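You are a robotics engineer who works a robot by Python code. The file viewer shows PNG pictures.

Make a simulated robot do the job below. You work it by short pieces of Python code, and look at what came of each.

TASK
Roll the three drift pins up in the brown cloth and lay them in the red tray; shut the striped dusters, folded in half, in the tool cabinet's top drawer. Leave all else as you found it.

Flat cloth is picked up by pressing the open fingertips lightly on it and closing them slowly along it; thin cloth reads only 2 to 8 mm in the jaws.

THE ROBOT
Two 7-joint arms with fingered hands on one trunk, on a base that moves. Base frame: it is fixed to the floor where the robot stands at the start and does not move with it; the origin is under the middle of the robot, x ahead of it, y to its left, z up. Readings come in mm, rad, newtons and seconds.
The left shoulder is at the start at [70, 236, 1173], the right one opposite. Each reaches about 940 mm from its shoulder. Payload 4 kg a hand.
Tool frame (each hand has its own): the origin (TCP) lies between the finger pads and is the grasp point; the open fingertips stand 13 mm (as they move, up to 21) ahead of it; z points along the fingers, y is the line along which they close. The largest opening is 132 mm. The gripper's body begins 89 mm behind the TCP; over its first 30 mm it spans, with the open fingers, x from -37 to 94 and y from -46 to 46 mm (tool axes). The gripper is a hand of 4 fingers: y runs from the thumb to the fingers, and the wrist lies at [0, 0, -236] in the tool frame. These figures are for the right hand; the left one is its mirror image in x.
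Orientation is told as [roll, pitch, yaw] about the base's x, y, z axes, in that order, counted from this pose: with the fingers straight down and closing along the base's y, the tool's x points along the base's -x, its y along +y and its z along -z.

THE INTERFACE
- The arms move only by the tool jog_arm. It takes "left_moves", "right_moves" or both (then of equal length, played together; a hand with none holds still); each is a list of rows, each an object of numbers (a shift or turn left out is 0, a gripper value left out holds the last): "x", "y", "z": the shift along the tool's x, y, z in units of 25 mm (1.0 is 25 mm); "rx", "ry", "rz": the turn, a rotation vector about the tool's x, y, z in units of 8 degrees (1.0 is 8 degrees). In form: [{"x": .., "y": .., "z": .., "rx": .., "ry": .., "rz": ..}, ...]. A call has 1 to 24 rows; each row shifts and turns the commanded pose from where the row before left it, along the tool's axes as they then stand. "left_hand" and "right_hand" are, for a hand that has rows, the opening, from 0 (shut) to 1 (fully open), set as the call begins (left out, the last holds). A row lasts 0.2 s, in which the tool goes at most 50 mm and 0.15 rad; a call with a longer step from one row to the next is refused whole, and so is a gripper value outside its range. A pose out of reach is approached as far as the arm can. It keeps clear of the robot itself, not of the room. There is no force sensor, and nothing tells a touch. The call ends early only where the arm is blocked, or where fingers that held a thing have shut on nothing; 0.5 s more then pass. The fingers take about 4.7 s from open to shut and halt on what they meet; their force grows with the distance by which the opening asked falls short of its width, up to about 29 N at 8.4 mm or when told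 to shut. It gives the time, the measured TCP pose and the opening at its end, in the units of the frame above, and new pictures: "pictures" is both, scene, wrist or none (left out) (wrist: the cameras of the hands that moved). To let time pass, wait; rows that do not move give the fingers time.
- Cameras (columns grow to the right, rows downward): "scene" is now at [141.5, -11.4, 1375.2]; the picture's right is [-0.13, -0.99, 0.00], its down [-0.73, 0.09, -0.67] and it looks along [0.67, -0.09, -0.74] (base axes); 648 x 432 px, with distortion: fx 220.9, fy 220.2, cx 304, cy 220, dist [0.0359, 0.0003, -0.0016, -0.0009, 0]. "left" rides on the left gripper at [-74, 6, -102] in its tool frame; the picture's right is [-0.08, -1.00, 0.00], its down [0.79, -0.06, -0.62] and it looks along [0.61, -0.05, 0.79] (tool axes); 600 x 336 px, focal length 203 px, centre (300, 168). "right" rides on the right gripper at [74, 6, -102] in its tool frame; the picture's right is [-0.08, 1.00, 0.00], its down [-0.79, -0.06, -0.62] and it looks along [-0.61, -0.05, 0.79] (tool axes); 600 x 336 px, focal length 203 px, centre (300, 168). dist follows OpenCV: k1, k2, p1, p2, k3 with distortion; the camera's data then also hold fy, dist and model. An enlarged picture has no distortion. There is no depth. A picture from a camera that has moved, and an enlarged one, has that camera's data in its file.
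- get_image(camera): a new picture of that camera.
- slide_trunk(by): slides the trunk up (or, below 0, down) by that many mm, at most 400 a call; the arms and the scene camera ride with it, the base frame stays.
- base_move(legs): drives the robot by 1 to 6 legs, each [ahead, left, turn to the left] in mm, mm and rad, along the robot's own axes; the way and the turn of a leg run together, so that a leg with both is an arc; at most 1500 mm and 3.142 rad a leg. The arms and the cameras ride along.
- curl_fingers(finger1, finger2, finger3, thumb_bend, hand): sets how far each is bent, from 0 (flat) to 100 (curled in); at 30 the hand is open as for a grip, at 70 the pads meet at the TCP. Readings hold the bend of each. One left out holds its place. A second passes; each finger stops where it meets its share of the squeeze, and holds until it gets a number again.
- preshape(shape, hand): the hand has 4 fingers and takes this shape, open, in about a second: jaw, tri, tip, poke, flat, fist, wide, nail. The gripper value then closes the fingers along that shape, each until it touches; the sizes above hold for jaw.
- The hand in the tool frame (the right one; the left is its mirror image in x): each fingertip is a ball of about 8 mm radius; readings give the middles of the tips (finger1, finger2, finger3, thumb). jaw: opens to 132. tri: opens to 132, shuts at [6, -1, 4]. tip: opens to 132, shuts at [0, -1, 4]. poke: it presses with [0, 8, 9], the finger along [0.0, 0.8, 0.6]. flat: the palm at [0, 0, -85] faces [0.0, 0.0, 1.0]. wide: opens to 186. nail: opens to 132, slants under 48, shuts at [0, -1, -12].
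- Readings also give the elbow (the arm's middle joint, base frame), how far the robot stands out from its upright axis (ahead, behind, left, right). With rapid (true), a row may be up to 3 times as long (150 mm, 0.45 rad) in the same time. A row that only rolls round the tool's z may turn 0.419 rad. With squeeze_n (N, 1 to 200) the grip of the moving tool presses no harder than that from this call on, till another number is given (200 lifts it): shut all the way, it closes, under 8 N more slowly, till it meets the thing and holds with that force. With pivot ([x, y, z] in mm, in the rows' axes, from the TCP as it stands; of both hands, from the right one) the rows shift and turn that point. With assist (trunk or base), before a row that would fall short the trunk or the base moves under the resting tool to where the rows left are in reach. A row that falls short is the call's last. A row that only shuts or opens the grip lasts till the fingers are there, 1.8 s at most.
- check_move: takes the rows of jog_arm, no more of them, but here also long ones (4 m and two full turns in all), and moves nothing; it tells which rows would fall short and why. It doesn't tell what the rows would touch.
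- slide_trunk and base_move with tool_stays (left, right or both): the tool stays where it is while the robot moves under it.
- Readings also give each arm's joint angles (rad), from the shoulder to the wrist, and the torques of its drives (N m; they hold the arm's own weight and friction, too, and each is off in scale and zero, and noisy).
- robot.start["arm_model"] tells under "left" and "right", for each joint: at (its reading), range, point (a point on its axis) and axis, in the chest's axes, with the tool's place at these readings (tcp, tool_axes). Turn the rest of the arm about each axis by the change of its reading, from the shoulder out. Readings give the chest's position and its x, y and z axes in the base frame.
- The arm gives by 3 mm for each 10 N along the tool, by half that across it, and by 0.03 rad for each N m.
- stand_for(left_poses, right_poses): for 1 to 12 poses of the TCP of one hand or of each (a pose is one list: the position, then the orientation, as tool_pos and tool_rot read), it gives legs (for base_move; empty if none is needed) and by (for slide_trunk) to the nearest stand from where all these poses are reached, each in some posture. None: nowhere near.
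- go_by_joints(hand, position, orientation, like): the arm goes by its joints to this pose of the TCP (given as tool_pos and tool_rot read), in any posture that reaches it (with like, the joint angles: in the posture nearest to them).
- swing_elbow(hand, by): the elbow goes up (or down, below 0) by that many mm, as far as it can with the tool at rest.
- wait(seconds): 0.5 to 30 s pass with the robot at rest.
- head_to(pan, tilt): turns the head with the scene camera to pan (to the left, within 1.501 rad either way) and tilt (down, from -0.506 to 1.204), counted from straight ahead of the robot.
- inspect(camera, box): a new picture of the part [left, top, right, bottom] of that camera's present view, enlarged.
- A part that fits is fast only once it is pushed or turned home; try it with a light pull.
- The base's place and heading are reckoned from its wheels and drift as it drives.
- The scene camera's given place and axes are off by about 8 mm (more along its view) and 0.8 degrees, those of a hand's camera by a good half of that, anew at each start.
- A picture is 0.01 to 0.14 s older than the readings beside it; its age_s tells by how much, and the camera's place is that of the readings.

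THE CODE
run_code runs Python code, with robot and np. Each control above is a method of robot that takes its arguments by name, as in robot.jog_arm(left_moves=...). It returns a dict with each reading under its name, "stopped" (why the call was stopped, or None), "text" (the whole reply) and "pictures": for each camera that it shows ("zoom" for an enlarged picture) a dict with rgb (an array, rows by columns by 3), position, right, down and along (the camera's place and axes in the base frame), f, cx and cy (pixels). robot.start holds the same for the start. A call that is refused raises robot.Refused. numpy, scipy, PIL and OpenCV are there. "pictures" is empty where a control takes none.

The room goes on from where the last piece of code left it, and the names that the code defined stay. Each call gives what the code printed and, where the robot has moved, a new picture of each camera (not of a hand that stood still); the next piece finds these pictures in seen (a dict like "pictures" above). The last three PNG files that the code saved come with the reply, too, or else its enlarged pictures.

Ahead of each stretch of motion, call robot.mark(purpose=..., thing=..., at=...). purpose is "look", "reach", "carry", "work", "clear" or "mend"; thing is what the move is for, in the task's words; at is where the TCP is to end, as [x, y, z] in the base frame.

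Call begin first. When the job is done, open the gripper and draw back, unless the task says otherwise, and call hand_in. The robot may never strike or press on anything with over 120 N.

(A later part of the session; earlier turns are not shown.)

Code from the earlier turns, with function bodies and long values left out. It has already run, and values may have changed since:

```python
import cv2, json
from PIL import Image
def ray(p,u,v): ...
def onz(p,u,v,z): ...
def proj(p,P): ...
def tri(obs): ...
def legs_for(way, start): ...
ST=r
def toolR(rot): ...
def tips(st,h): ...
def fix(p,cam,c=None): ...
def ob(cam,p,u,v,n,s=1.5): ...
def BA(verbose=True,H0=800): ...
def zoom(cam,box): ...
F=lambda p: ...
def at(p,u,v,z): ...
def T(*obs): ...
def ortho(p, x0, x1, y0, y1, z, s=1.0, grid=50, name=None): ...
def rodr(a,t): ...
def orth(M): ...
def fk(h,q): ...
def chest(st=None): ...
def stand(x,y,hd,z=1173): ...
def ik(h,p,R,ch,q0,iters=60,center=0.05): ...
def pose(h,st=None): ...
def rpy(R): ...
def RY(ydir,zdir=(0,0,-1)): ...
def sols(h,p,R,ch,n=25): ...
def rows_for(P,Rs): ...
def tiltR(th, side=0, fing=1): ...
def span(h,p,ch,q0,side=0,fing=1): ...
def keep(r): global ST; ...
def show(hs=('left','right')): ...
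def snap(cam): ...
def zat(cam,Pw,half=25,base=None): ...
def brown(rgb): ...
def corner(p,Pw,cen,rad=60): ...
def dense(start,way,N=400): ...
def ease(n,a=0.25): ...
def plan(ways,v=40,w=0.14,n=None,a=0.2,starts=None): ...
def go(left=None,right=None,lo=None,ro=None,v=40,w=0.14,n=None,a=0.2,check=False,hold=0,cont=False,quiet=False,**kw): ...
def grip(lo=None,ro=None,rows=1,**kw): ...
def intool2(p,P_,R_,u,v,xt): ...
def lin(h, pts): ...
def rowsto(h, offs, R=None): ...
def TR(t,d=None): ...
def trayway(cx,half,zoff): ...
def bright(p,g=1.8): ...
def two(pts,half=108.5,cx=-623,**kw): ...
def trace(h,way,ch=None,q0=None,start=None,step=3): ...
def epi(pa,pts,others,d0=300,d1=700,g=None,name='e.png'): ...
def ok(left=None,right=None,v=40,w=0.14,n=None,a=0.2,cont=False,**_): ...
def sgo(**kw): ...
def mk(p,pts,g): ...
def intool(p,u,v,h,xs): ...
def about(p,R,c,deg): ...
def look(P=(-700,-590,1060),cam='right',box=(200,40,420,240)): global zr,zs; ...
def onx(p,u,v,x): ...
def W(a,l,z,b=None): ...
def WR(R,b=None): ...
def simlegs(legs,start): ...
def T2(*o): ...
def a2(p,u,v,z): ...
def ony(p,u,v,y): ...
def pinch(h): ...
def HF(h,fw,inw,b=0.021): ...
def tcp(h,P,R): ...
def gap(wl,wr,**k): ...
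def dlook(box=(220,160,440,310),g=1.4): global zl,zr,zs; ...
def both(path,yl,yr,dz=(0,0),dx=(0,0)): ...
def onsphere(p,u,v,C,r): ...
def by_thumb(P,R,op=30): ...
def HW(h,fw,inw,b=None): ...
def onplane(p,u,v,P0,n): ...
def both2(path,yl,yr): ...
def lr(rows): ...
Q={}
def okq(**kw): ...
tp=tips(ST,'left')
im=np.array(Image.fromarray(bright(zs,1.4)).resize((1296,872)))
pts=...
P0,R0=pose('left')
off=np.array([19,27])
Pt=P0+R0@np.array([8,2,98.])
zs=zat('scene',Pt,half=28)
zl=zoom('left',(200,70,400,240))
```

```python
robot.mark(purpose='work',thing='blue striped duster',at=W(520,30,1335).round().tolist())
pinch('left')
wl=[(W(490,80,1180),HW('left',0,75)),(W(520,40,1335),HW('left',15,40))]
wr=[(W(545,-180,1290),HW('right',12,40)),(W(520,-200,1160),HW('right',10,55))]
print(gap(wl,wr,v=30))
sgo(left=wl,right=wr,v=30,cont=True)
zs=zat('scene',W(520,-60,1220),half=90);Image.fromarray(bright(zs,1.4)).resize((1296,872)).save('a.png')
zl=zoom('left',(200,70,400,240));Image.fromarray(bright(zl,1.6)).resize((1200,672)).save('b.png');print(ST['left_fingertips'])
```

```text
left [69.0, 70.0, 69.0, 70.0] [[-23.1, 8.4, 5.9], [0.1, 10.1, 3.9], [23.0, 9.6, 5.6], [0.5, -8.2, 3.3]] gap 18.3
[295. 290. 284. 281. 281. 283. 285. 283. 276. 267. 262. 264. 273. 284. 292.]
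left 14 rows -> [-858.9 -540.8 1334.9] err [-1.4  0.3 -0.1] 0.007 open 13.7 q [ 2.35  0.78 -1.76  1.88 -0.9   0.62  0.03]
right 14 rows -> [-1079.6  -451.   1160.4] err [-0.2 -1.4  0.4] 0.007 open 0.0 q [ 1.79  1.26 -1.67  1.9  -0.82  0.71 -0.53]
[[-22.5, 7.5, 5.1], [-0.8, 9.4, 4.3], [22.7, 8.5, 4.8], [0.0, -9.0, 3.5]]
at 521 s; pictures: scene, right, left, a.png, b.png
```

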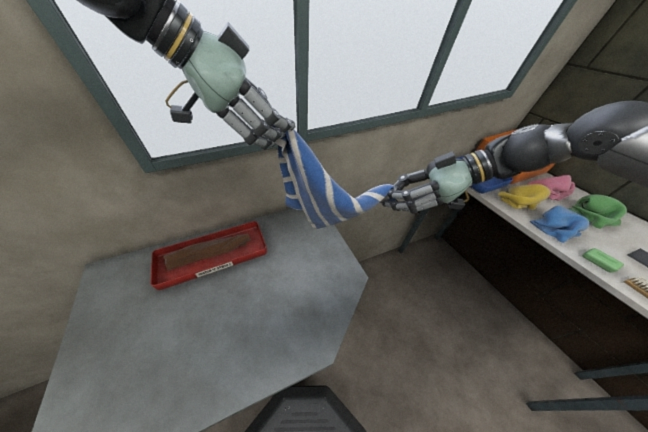

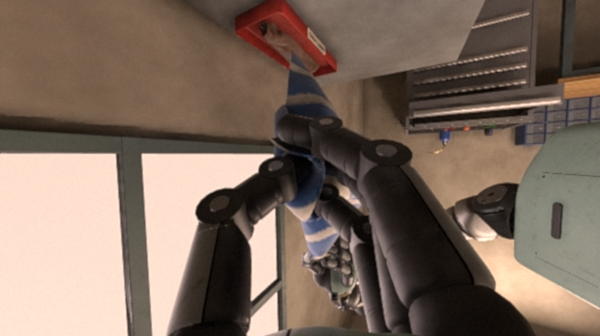

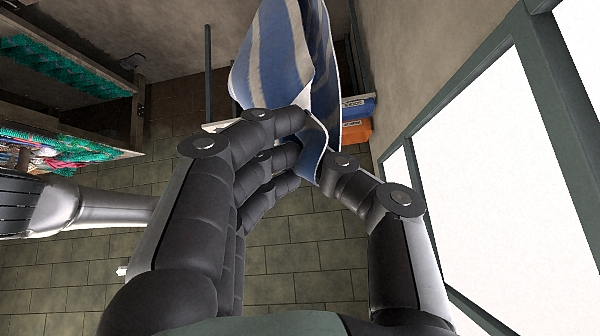

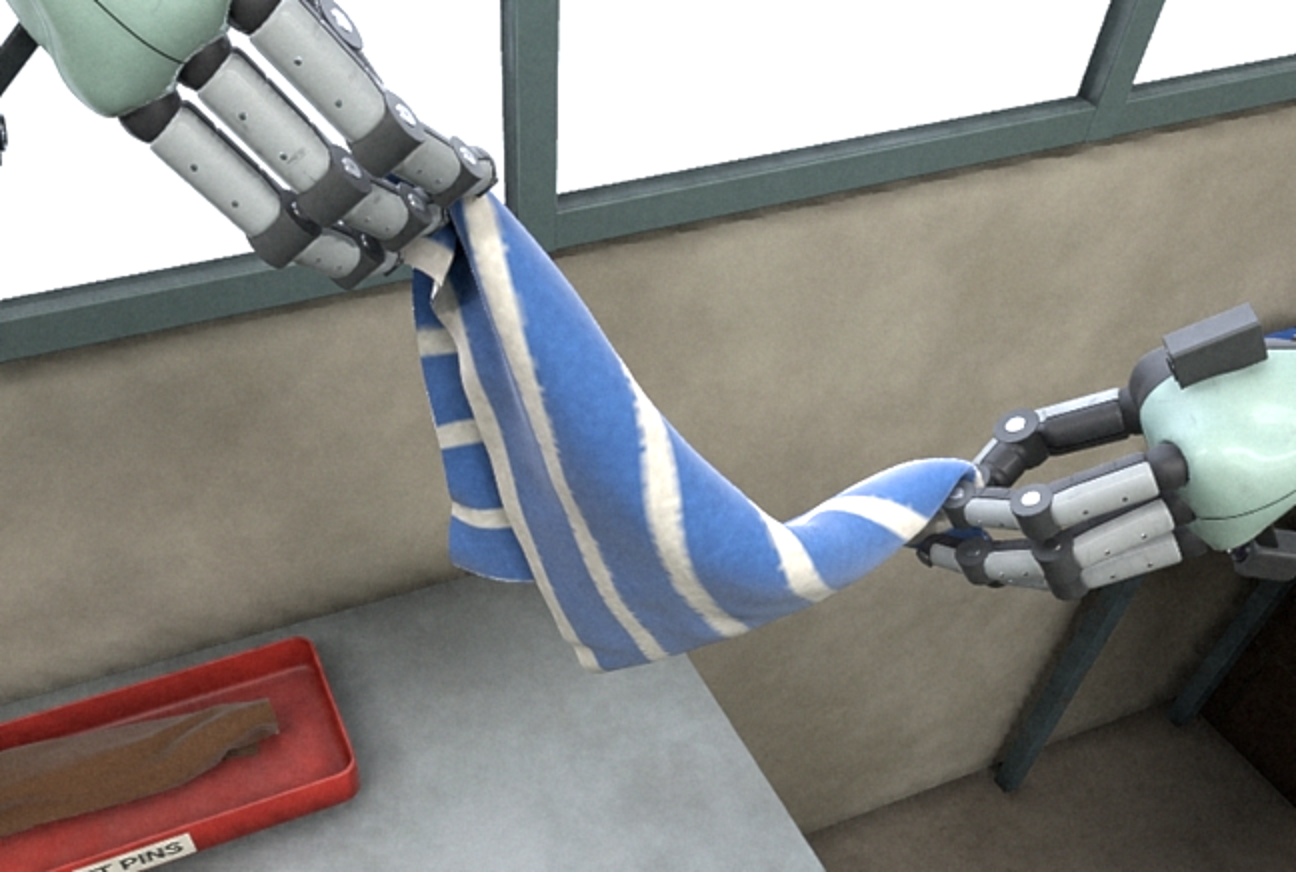

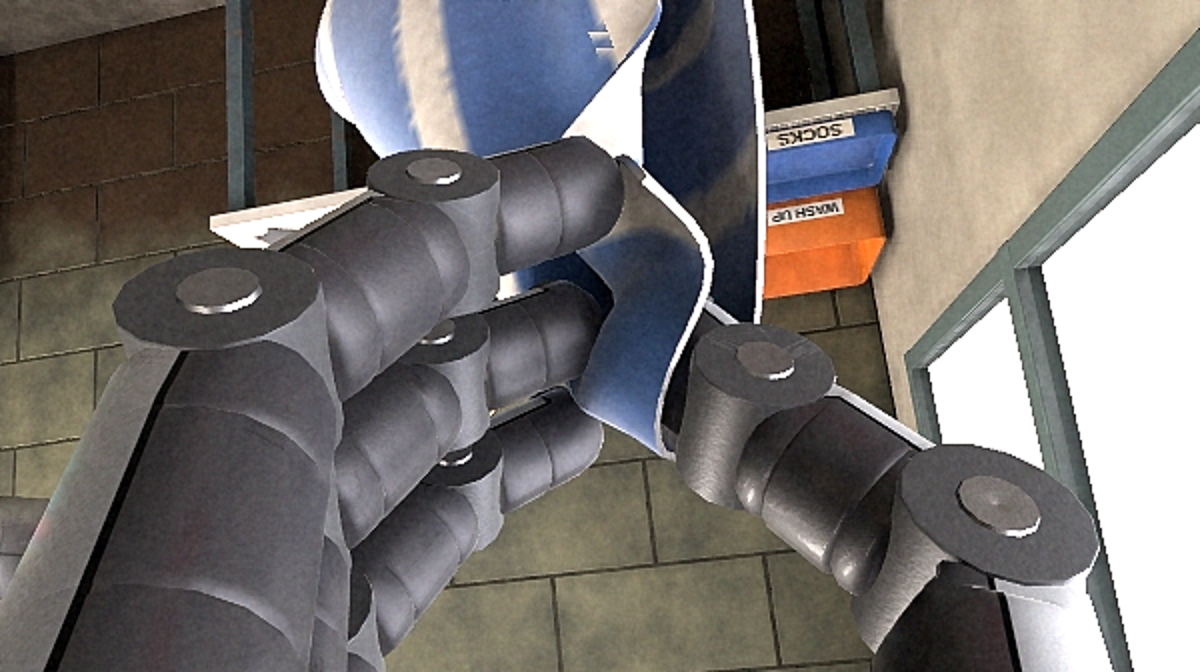

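```python
robot.mark(purpose='clear',thing='blue striped duster',at=W(490,-230,1130).round().tolist())
grip(ro=42,squeeze_n=200,rows=4)
sgo(right=[(W(490,-225,1135),HW('right',14,58))],v=20,cont=True)
keep(robot.wait(seconds=1.5))
zs=zat('scene',W(520,20,1170),half=80);Image.fromarray(bright(zs,1.4)).resize((1296,872)).save('a.png')
zr=zoom('right',(150,100,450,336));zl=zoom('left',(150,0,450,200))
Image.fromarray(np.vstack([bright(zr,1.3),bright(zl,1.5)])).resize((1200,1344)).save('b.png')
```

```text
open 13.7 42.6 t 522.1
right 3 rows -> [-1091.3  -413.1  1134.7] err [-0.3 -0.8 -0.3] 0.007 open 42.6 q [ 1.72  1.42 -1.69  1.99 -0.75  0.71 -0.58]
at 527 s; pictures: scene, right, a.png, b.png
```

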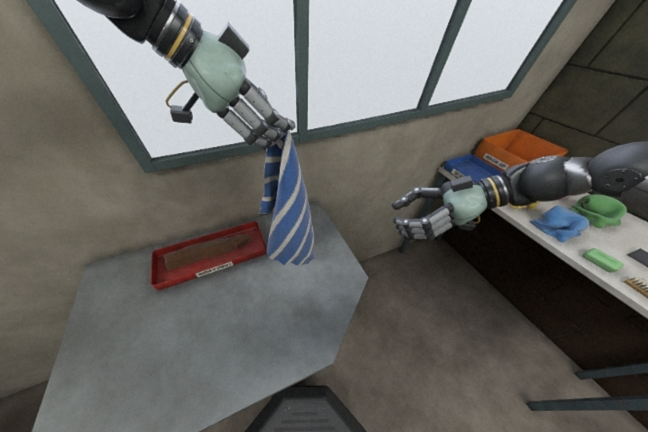

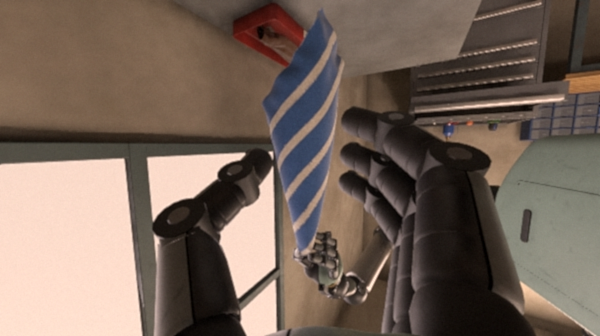

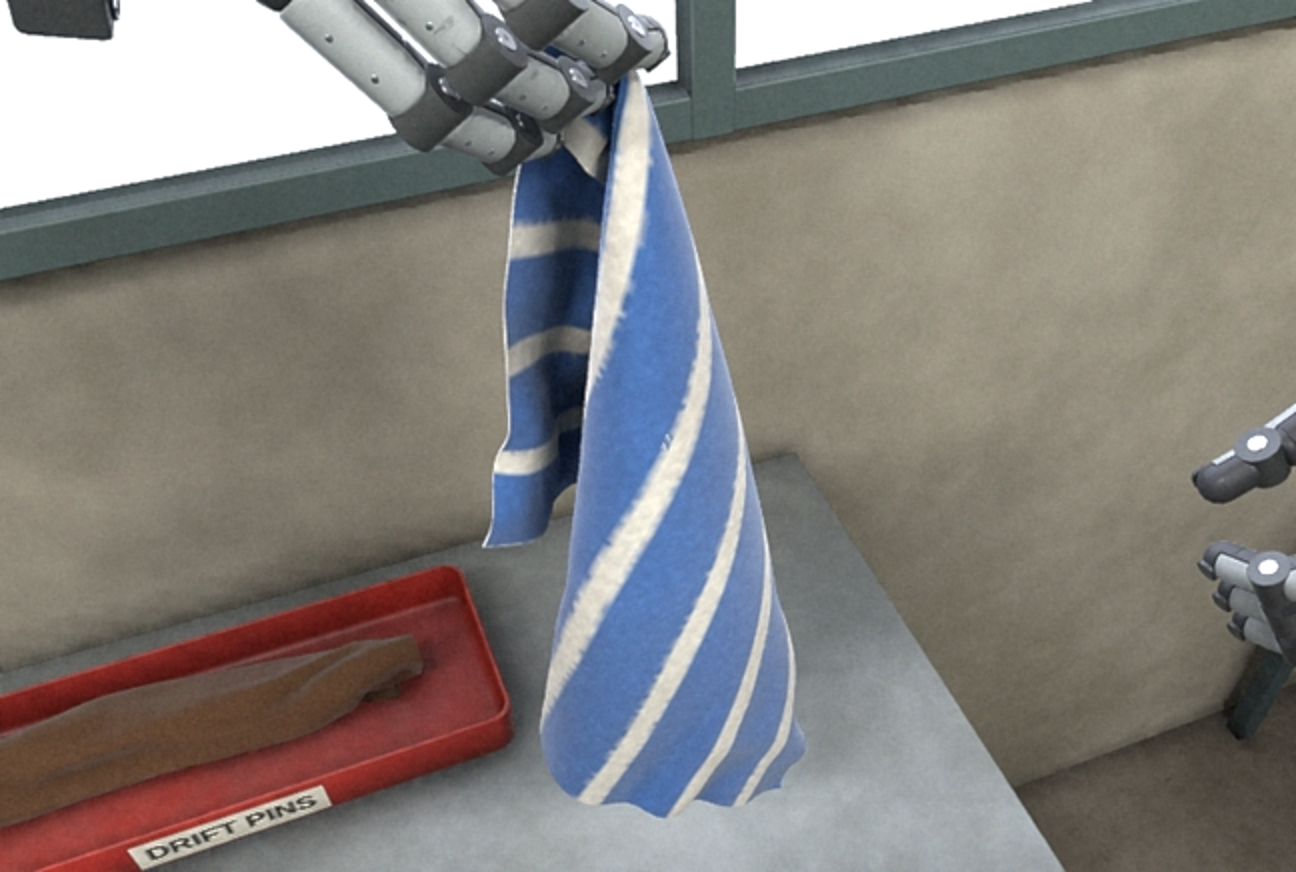

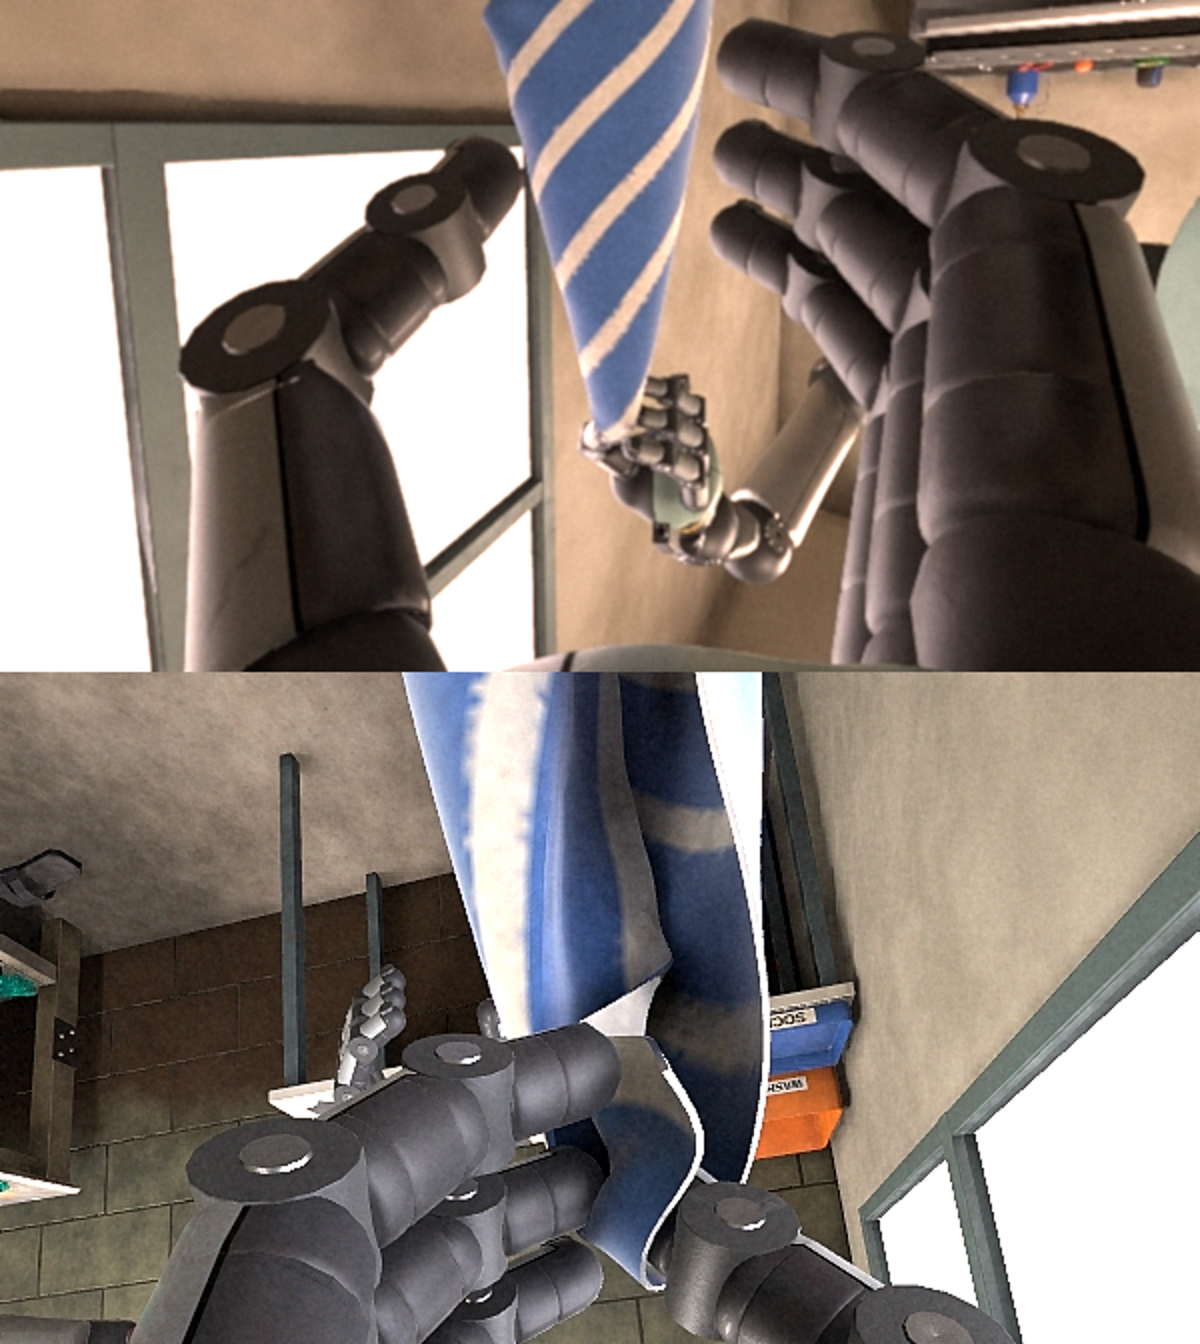

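```python
pl_,Rl_=pose('left')
print([onsphere(zs,485/2,547/2,pl_,r) for r in (240,260)])
zl=snap('left');Image.fromarray(bright(zl,1.5)).resize((1200,672)).save('b.png')
for ang in (110,135,155):
  for inw in (40,20,0):
    for P in (W(540,120,1330),):
      Rn=rodr([0,0,1],np.radians(ang))@HW('left',10,inw);Rm=rodr([0,0,1],np.radians(ang/2))@HW('left',12,(inw+40)/2)
      print(ang,inw,end=' ');trace('left',[((P+pl_)/2,Rm),(P,Rn)]);print('   ',okq(left=[((P+pl_)/2,Rm),(P,Rn)]))
```

```text
[[array([-773., -318., 1363.]), array([-804., -562., 1102.])], [array([-771., -300., 1382.]), array([-807., -579., 1083.])]]
110 40 left worst 0.0 margin 0.09 q [ 2.74  0.15 -2.11  1.86 -1.38  0.4   1.81] elbow [-543. -346. 1614.]
    (True, '')
110 20 left worst 0.0 margin 0.09 q [ 2.71  0.07 -2.26  1.55 -1.37  0.8   1.49] elbow [-570. -350. 1608.]
    (True, '')
110 0 left worst 11.9 margin 0.0 q [ 2.63 -0.11 -2.57  1.23 -1.47  1.28  1.05] elbow [-634. -353. 1586.]
    (False, "CHECK: ['left hand would fall short: row 17 (row 17: joint 3, 5 at its end (1 is at the shoulder); short by 3.0 mm and 0.052 rad; the last pose is in reach with the trunk moved by 50.0 mm; with assist the robot looks for a place f")
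135 40 left worst 0.0 margin 0.02 q [ 2.75 -0.16 -2.32  1.58 -1.44  0.7   1.98] elbow [-638. -307. 1605.]
    (True, '')
135 20 left worst 0.0 margin 0.06 q [ 2.7  -0.15 -2.48  1.37 -1.41  1.05  1.71] elbow [-638. -325. 1598.]
    (True, '')
135 0 left worst 26.0 margin 0.0 q [ 2.62 -0.09 -2.57  1.23 -1.47  1.31  1.47] elbow [-628. -360. 1585.]
    (False, "CHECK: ['left hand would fall short: row 18 (row 18: joint 3, 5 at its end (1 is at the shoulder); short by 3.0 mm and 0.07 rad; the last pose is in reach with the trunk moved by 50.0 mm; with assist the robot looks for a place fr")
155 40 left worst 19.4 margin 0.0 q [ 2.72 -0.4  -2.57  1.39 -1.47  1.    2.06] elbow [-707. -280. 1575.]
    (False, 'CHECK: ["left hand would fall short: row 20, 21 (row 20: the arm would meet the robot\'s body; short by 3.0 mm and 0.087 rad; the last pose is in reach with the trunk moved by 150.0 mm; with assist the robot looks for a place from')
155 20 left worst 23.9 margin 0.0 q [ 2.67 -0.22 -2.57  1.3  -1.47  1.16  1.92] elbow [-661. -326. 1587.]
    (False, "CHECK: ['left hand would fall short: row 21 (row 21: joint 3, 5 at its end (1 is at the shoulder); short by 4.0 mm and 0.087 rad; the last pose is in reach with the trunk moved by 50.0 mm; with assist the robot looks for a place f")
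155 0 left worst 30.3 margin 0.0 q [ 2.6  -0.06 -2.57  1.23 -1.47  1.35  1.81] elbow [-621. -367. 1583.]
    (False, "CHECK: ['left hand would fall short: row 20, 21 (row 20: joint 3, 5 at its end (1 is at the shoulder); short by 4.0 mm and 0.14 rad; the last pose is in reach with the trunk moved by 50.0 mm; with assist the robot looks for a plac")
at 531 s; pictures: scene, b.png
```

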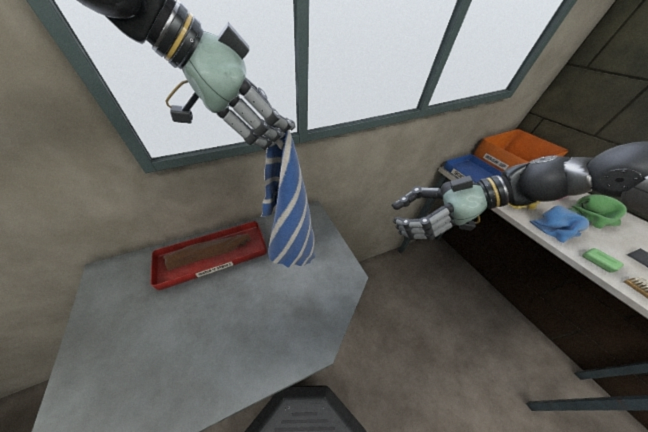

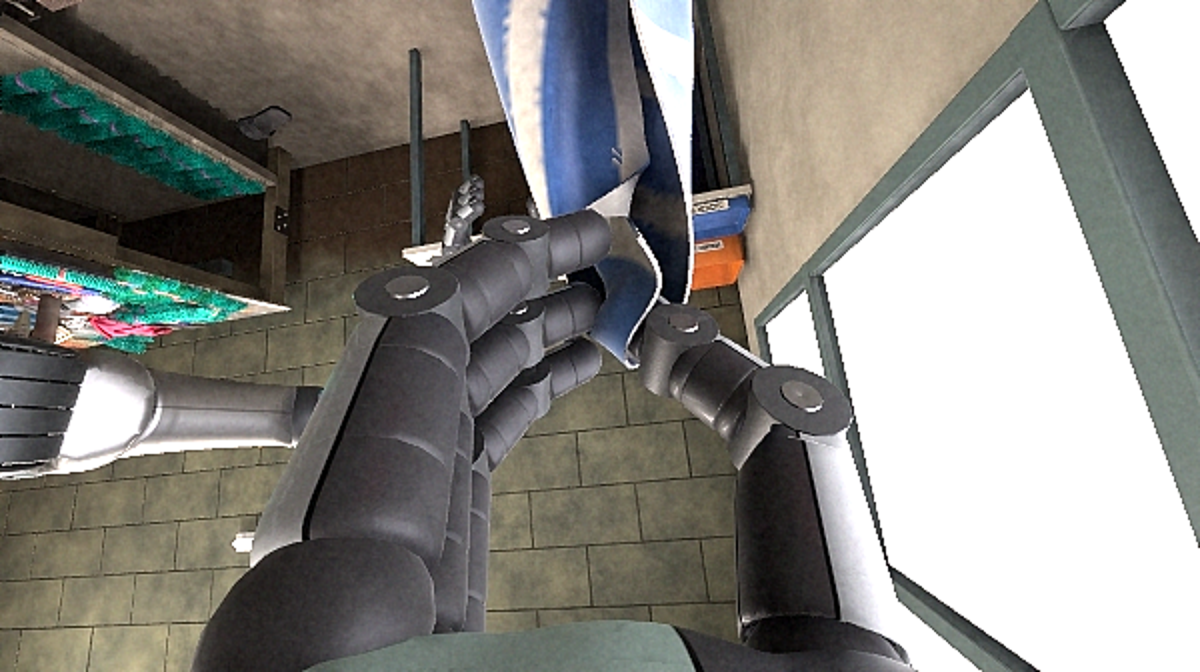

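```python
for ang,fw,inw,P in ((140,-10,35,W(560,100,1315)),(150,-15,35,W(560,100,1315)),(150,-20,30,W(580,80,1315))):
    Rn=rodr([0,0,1],np.radians(ang))@HW('left',fw,inw);Rm=rodr([0,0,1],np.radians(ang/2))@HW('left',(15+fw)/2,(inw+40)/2)
    wl=[((P+pl_)/2,Rm),(P,Rn)];trace('left',wl)
    Zr=rodr([0,0,1],np.radians(ang));D=P+Zr@np.array([54,-29,-240.]);fd=Zr@np.array([0.92,-0.38,0]);nf=Zr@np.array([-0.38,-0.92,0])
    for pit in (0,25):
        Rr2=RY(nf,-fd*np.cos(np.radians(pit))+[0,0,-np.sin(np.radians(pit))])
        wr=[(D-100*Rr2[:,2],Rr2),(D+20*Rr2[:,2],Rr2)]
        print(ang,pit,D.round(),okq(left=wl,right=wr))
```

```text
left worst 0.0 margin 0.09 q [ 2.67  0.06 -2.14  1.69 -1.38  0.48  2.16] elbow [-579. -357. 1602.]
140 0 [-840. -544. 1075.] (True, '')
140 25 [-840. -544. 1075.] (False, "CHECK: ['right hand would fall short: row 11 (row 11: joint 4, 5 at its end (1 is at the shoulder); short by 9.0 mm and 0.035 rad; another posture of the arm reaches the last pose; with assist the robot looks for a place from whic")
left worst 0.0 margin 0.08 q [ 2.67  0.02 -2.16  1.67 -1.39  0.5   2.29] elbow [-591. -351. 1602.]
150 0 [-850. -549. 1075.] (True, '')
150 25 [-850. -549. 1075.] (True, '')
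left worst 0.0 margin 0.1 q [ 2.61  0.09 -2.09  1.64 -1.36  0.44  2.29] elbow [-578. -376. 1592.]
150 0 [-876. -560. 1075.] (True, '')
150 25 [-876. -560. 1075.] (True, '')
at 532 s; pictures: scene
```

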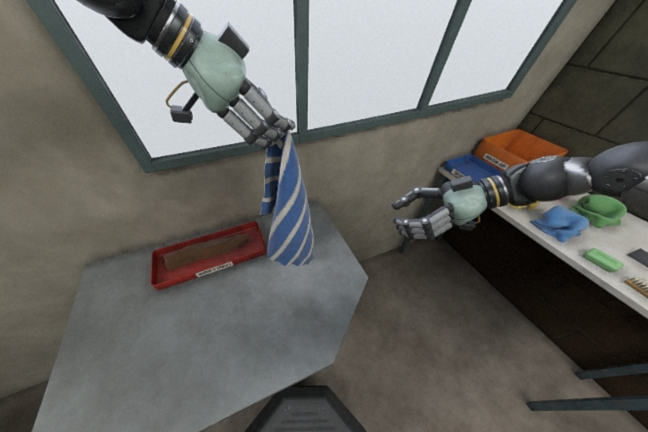

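```python
ang,fw,inw,P=150,-12,35,W(570,90,1315)
Zr=rodr([0,0,1],np.radians(ang));Rn=Zr@HW('left',fw,inw);Rm=rodr([0,0,1],np.radians(ang/2))@HW('left',(15+fw)/2,(inw+40)/2)
wl=[((P+pl_)/2,Rm),(P,Rn)]
D=P+Zr@np.array([54,-29,-240.]);fd=Zr@np.array([0.92,-0.38,0]);nf=Zr@np.array([-0.38,-0.92,0])
Rr2=RY(nf,-fd*np.cos(np.radians(15))+[0,0,-np.sin(np.radians(15))])
robot.mark(purpose='reach',thing='blue striped duster',at=D.round().tolist())
sgo(left=wl,right=[(D-125*Rr2[:,2],Rr2)],ro=46,w=0.13,cont=True)
keep(robot.wait(seconds=1.5))
zs=zat('scene',D+[0,0,40],half=50);Image.fromarray(bright(zs,1.4)).resize((1296,872)).save('a.png')
zr=zoom('right',(150,40,450,260));Image.fromarray(bright(zr,1.3)).resize((1200,672)).save('b.png')
```

```text
left 21 rows -> [-830.6 -607.  1315.5] err [-0.3 -0.6  0.5] 0.005 open 13.9 q [ 2.7  -0.07 -2.25  1.59 -1.33  0.6   2.27]
right 21 rows -> [-936.7 -459.1 1107.6] err [-0.5 -0.5  0.1] 0.007 open 46.0 q [ 1.4   1.29 -1.84  2.4   0.02 -0.1  -0.33]
at 540 s; pictures: scene, right, left, a.png, b.png
```

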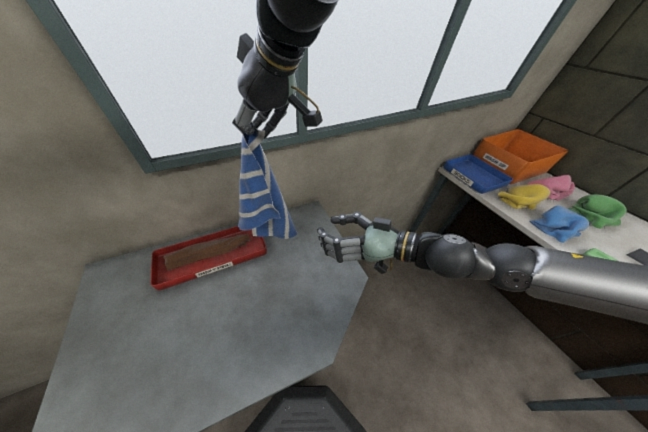

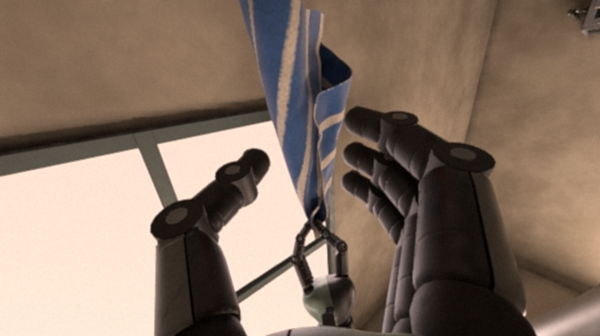

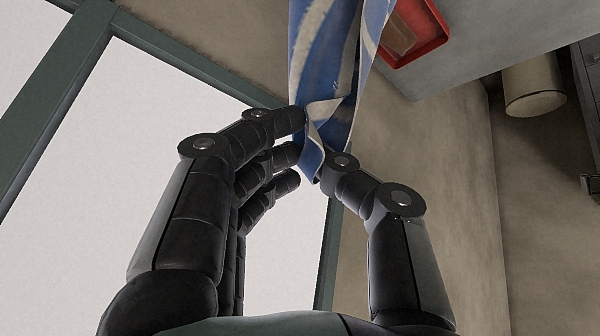

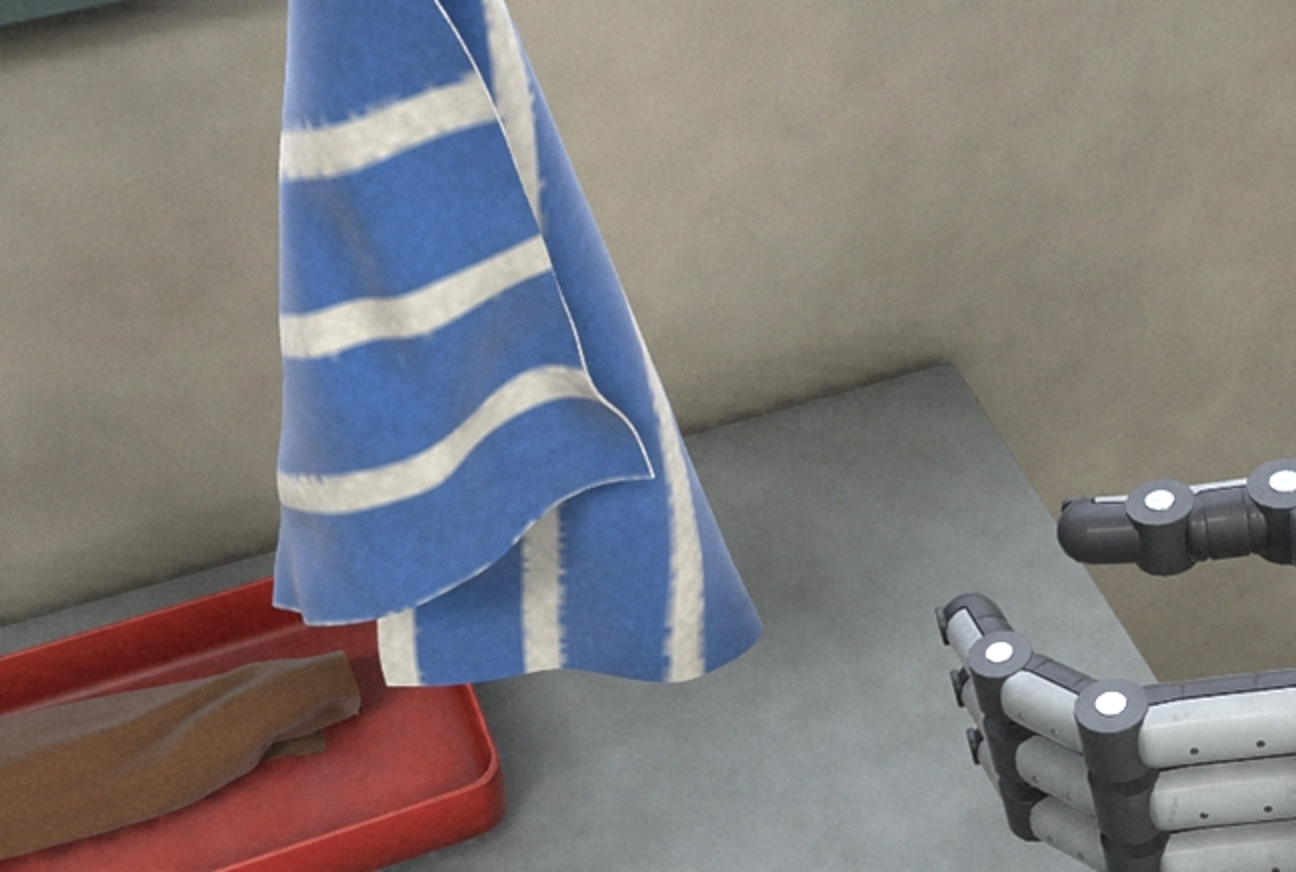

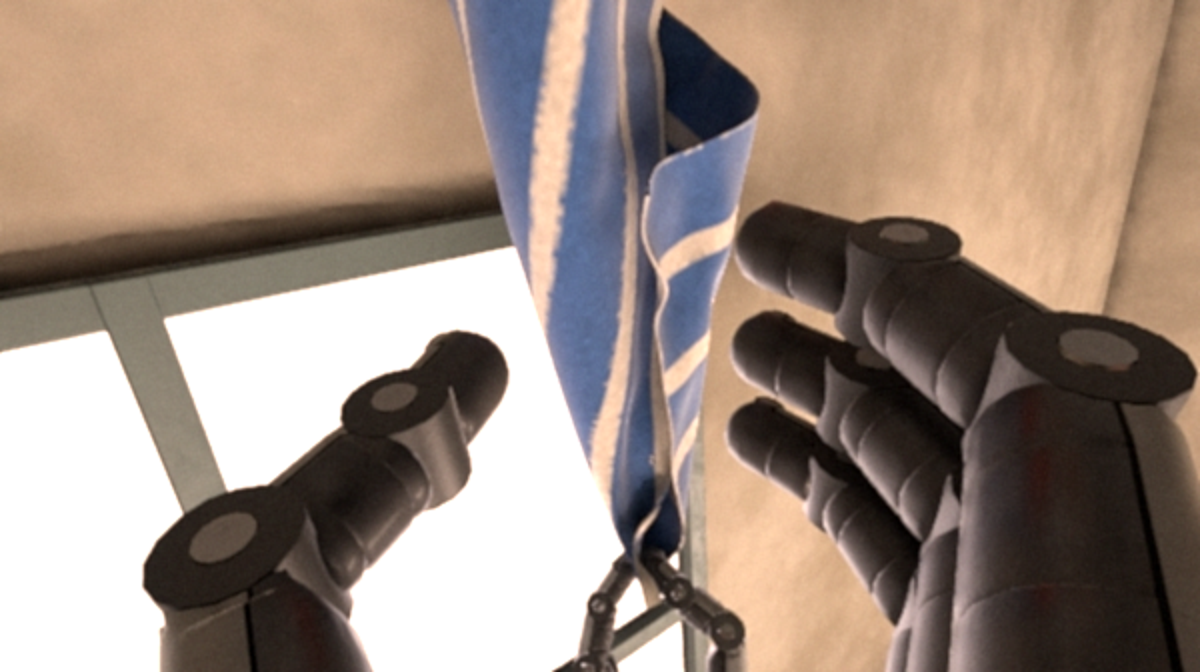

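```python
zr=zoom('right',(255,60,375,170));Image.fromarray(bright(zr,1.3)).resize((1200,672)).save('b.png')
tp=tips(ST,'right');print([ (proj(F(zs),t)*2).round(0) for t in tp])
im=np.array(Image.fromarray(bright(zs,1.4)).resize((1296,872)))
for t in tp: cv2.circle(im,tuple(int(x) for x in proj(F(zs),t)*2),int(8*2*zs['f']/((t-F(zs)['position'])@F(zs)['along'])),(255,0,0),1)
Image.fromarray(im[440:800,880:1200]).resize((960,1080)).save('a.png')
```

```text
[array([983., 745.]), array([962., 688.]), array([946., 626.]), array([1063.,  532.])]
at 540 s; pictures: b.png, a.png
```

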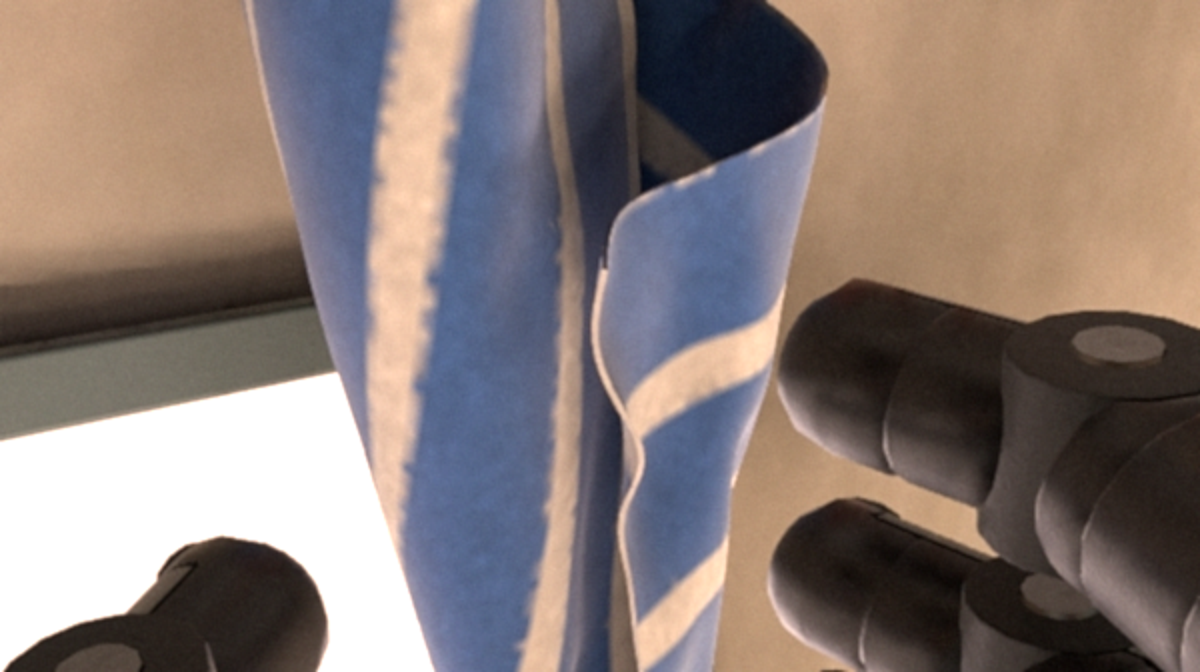

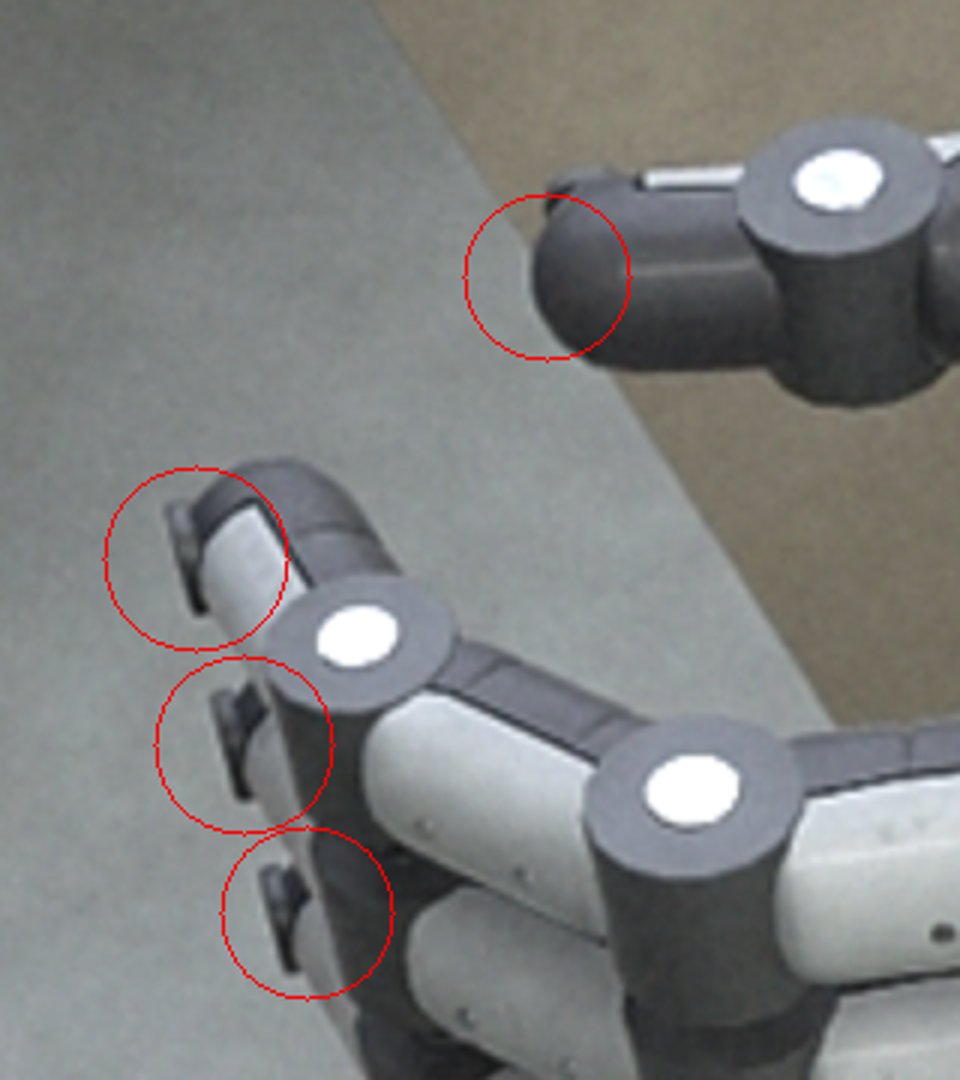

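```python
off=np.array([26,-2]);P0,R0=pose('right')
pts={'D':((654,476),(604,268)),'s1a':((600,398),(627,408)),'s1b':((585,372),(640,440)),'s2a':((551,268),(635,628)),'long1':((520,535),(700,176)),'long2':((410,610),(757,150))}
for k,(a,b) in pts.items():
    Q[k],e=T2((zs,*(np.array(a)-off)),(zr,*b));print(k,Q[k].round(1),e,np.linalg.norm(Q[k]-Q['D']).round(0),'tool',(R0.T@(Q[k]-P0)).round(0))
# cone stripes behind: intersect the right-camera ray with the scene's stripe polyline
def cross_poly(pa,uv,pb,poly):
    best=None
    for (a,b) in zip(poly[:-1],poly[1:]):
        for t in np.linspace(0,1,25):
            q=np.array(a)*(1-t)+np.array(b)*t
            X,e=T2((pa,*uv),(pb,*(q-off)))
            if best is None or e.sum()<best[1]: best=(X,e.sum())
    return best
for nm,uv,poly in (('wide',(405,270),[(590,200),(655,385),(680,500),(685,680)]),('wide',(385,450),[(590,200),(655,385),(680,500),(685,680)]),('thin',(570,270),[(500,100),(540,380),(541,520),(545,670)]),('thin',(563,450),[(500,100),(540,380),(541,520),(545,670)])):
    X,e=cross_poly(zr,uv,zs,poly);print(nm,(R0.T@(X-P0)).round(0),round(e,1))
```

```text
D [-851.3 -559.  1089.5] [7.6 7.6] 0.0 tool [-17.   6. 132.]
s1a [-839.9 -567.3 1119.6] [7.5 7.5] 33.0 tool [-50.  10. 137.]
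s1b [-836.3 -569.1 1128.3] [8.7 8.7] 43.0 tool [-59.  12. 138.]
s2a [-833.9 -571.7 1171.1] [4.6 4.6] 84.0 tool [-101.   13.  130.]
long1 [-812.  -569.  1073.9] [4.7 4.7] 43.0 tool [-10.  31. 166.]
long2 [-780.1 -571.7 1064.9] [4.9 4.9] 76.0 tool [ -7.  55. 190.]
wide [-16. -28. 148.] 0.6
wide [-60. -39. 156.] 0.0
thin [-26.   6. 168.] 0.8
thin [-64.   2. 156.] 0.0
at 540 s; pictures: none, as the robot has not moved
```

```python
for k,(a,b) in pts.items():
    X,e=T2((zs,*(np.array(a))),(zr,*b));print(k,X.round(1),e,'tool',(R0.T@(X-P0)).round(0))
zs_old,zr_old=zs,zr
zs=zat('scene',D+[0,0,40],half=50);zr=zoom('right',(255,60,375,170))
Image.fromarray(bright(zs,1.4)).resize((1296,872)).save('a.png');Image.fromarray(bright(zr,1.3)).resize((1200,672)).save('b.png')
epi(zs,[((654-26)/2,478/2),((600-26)/2,400/2),((551-26)/2,270/2)],[zr],d0=400,d1=800)
```

```text
D [-857.1 -554.4 1089.9] [9.5 9.5] tool [-16.   5. 124.]
s1a [-845.5 -563.2 1119.5] [9.5 9.5] tool [-48.   8. 130.]
s1b [-841.8 -565.1 1128.1] [10.7 10.7] tool [-57.  10. 132.]
s2a [-838.9 -568.4 1170.3] [6.8 6.8] tool [-99.  11. 125.]
long1 [-818.3 -564.3 1074.5] [6.3 6.3] tool [ -9.  29. 159.]
long2 [-786.7 -567.2 1065.5] [3.5 3.5] tool [ -6.  52. 182.]
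at 540 s; pictures: a.png, b.png, e.png
```

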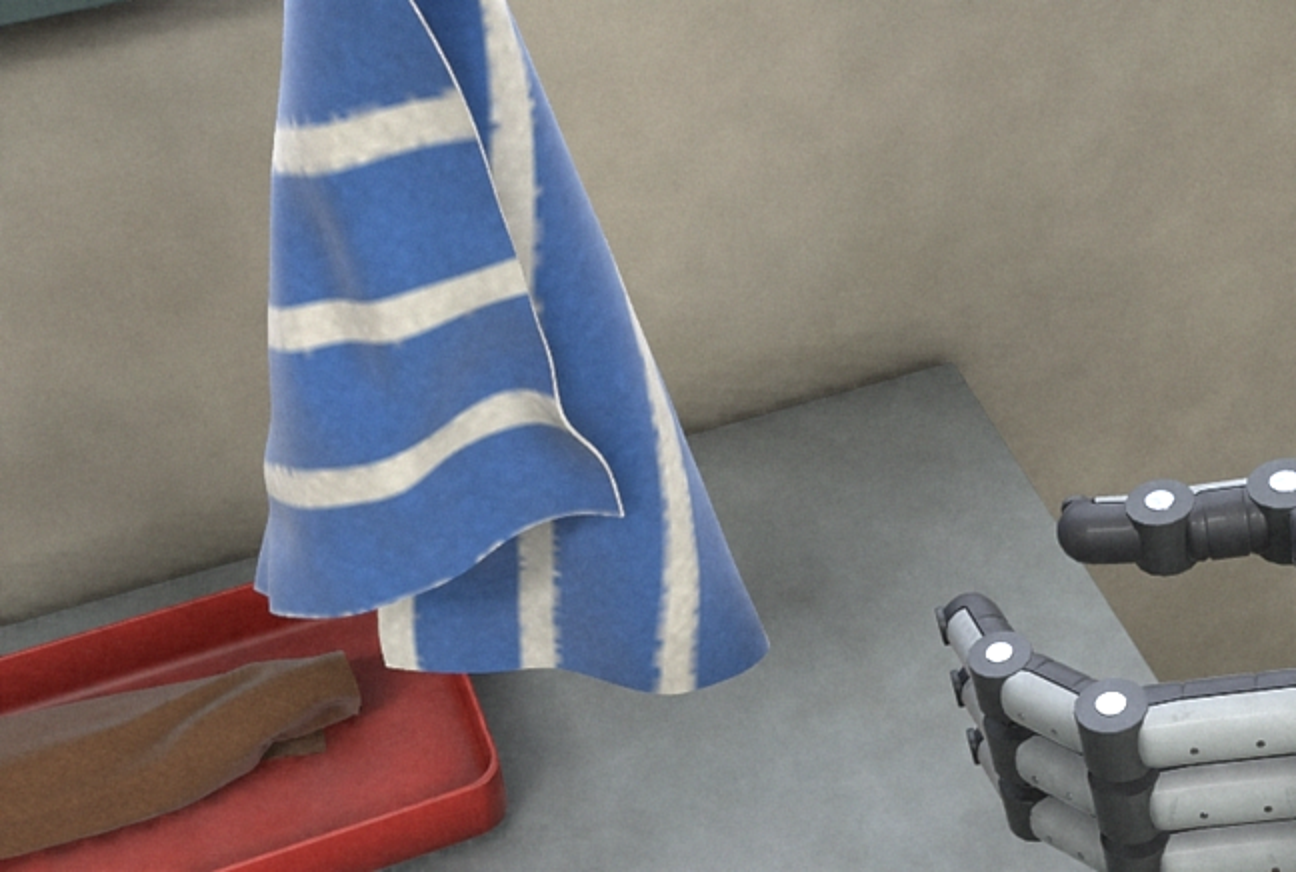

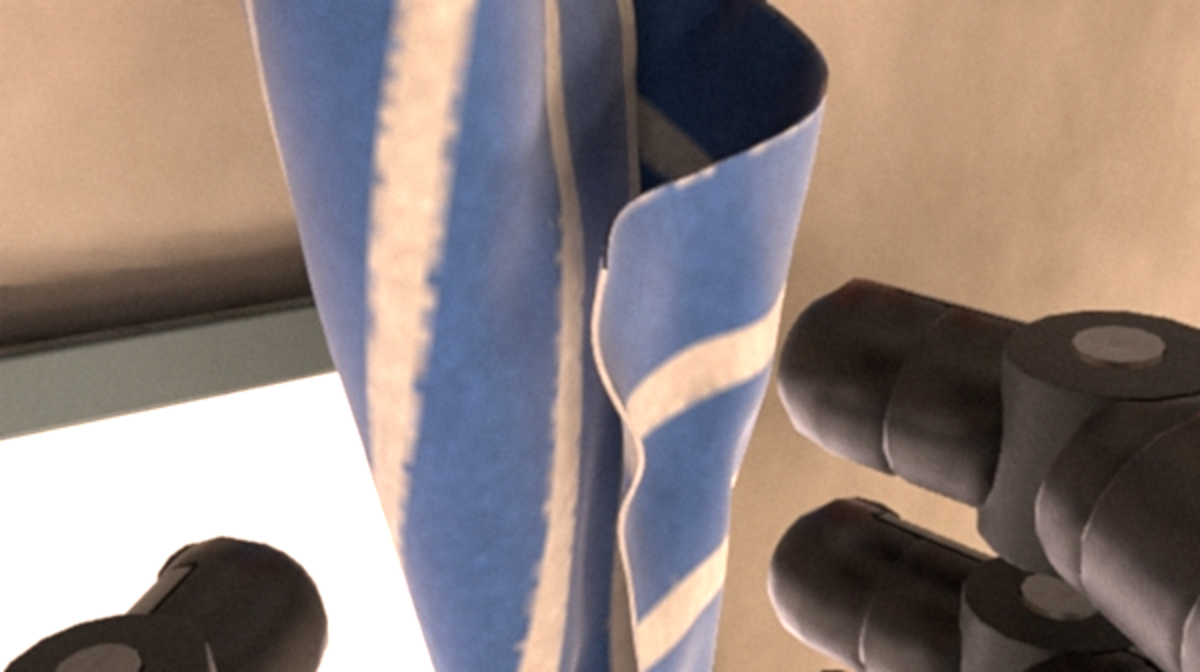

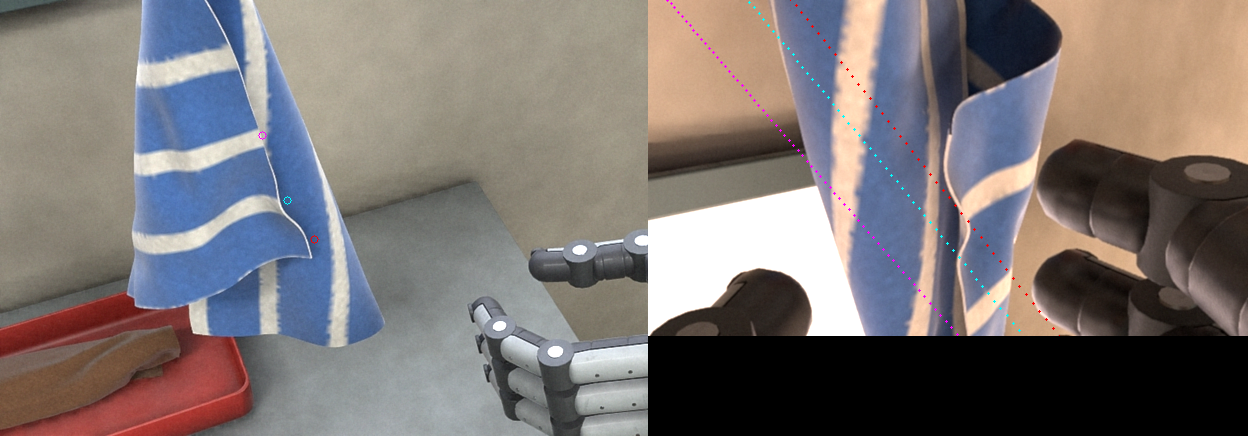

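```python
pts={'D':((623,515),(604,268)),'s1a':((568,430),(627,408)),'s1b':((555,398),(640,440)),'s2a':((528,293),(635,628)),'long1':((490,552),(700,176)),'long2':((435,586),(757,150))}
for k,(a,b) in pts.items():
    Q[k],e=T2((zs,*(np.array(a)-off)),(zr,*b));print(k,Q[k].round(1),e,np.linalg.norm(Q[k]-Q['D']).round(0),'tool',(R0.T@(Q[k]-P0)).round(0))
wide=[(590,210),(652,390),(678,500),(680,690)];thin=[(515,100),(528,300),(537,520),(538,665)]
for nm,uv,poly in (('wide',(425,80),wide),('wide',(405,270),wide),('wide',(385,450),wide),('thin',(555,80),thin),('thin',(570,270),thin),('thin',(563,450),thin),('edge',(630,100),[(390,400),(397,600),(402,665)])):
    X,e=cross_poly(zr,uv,zs,poly);print(nm,(R0.T@(X-P0)).round(0),round(e,1))
```

```text
D [-844.  -558.6 1085.5] [0.4 0.4] 0.0 tool [-14.  12. 137.]
s1a [-833.  -567.7 1116.7] [1.3 1.3] 34.0 tool [-48.  16. 142.]
s1b [-829.9 -570.1 1126.1] [3.5 3.5] 44.0 tool [-58.  17. 143.]
s2a [-829.6 -571.2 1169. ] [0.1 0.1] 86.0 tool [-100.   16.  133.]
long1 [-804.5 -572.1 1071.8] [0.8 0.8] 44.0 tool [-10.  35. 174.]
long2 [-786.6 -570.8 1067.3] [0.4 0.4] 61.0 tool [ -8.  50. 185.]
wide [ 20. -19. 149.] 0.6
wide [-16. -28. 150.] 0.4
wide [-62. -40. 159.] 0.6
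thin [ 10.   6. 186.] 0.2
thin [-27.   7. 170.] 0.0
thin [-65.   3. 158.] 0.6
edge [ -6.  25. 225.] 0.6
at 540 s; pictures: none, as the robot has not moved
```

```python
a_=np.radians(30);zp=R0@np.array([0,np.sin(a_),np.cos(a_)]);yp=R0@np.array([0,np.cos(a_),-np.sin(a_)]);Rt=RY(yp,zp)
Th=Q['D']-21*R0[:,0]-15*yp+24*zp;Pt=by_thumb(Th,Rt,30);print(Pt.round(1),Rt[:,2].round(2))
robot.mark(purpose='reach',thing='blue striped duster',at=Pt.round().tolist())
sgo(right=[(Pt-65*zp,Rt),(Pt,Rt)],ro=30,v=22,w=0.12,cont=True)
keep(robot.wait(seconds=0.6))
zs=zat('scene',Pt,half=30);zr=zoom('right',(210,80,390,230))
Image.fromarray(bright(zs,1.4)).resize((1296,872)).save('a.png');Image.fromarray(bright(zr,1.3)).resize((1200,672)).save('b.png')
```

```text
[-819.  -563.  1102.2] [ 0.91 -0.35 -0.23]
right 9 rows -> [-819.  -563.6 1102.1] err [ 0.  -0.6 -0.1] 0.007 open 30.0 q [ 1.44  0.71 -1.76  1.8  -0.09  0.45 -0.16]
at 544 s; pictures: scene, right, a.png, b.png
```

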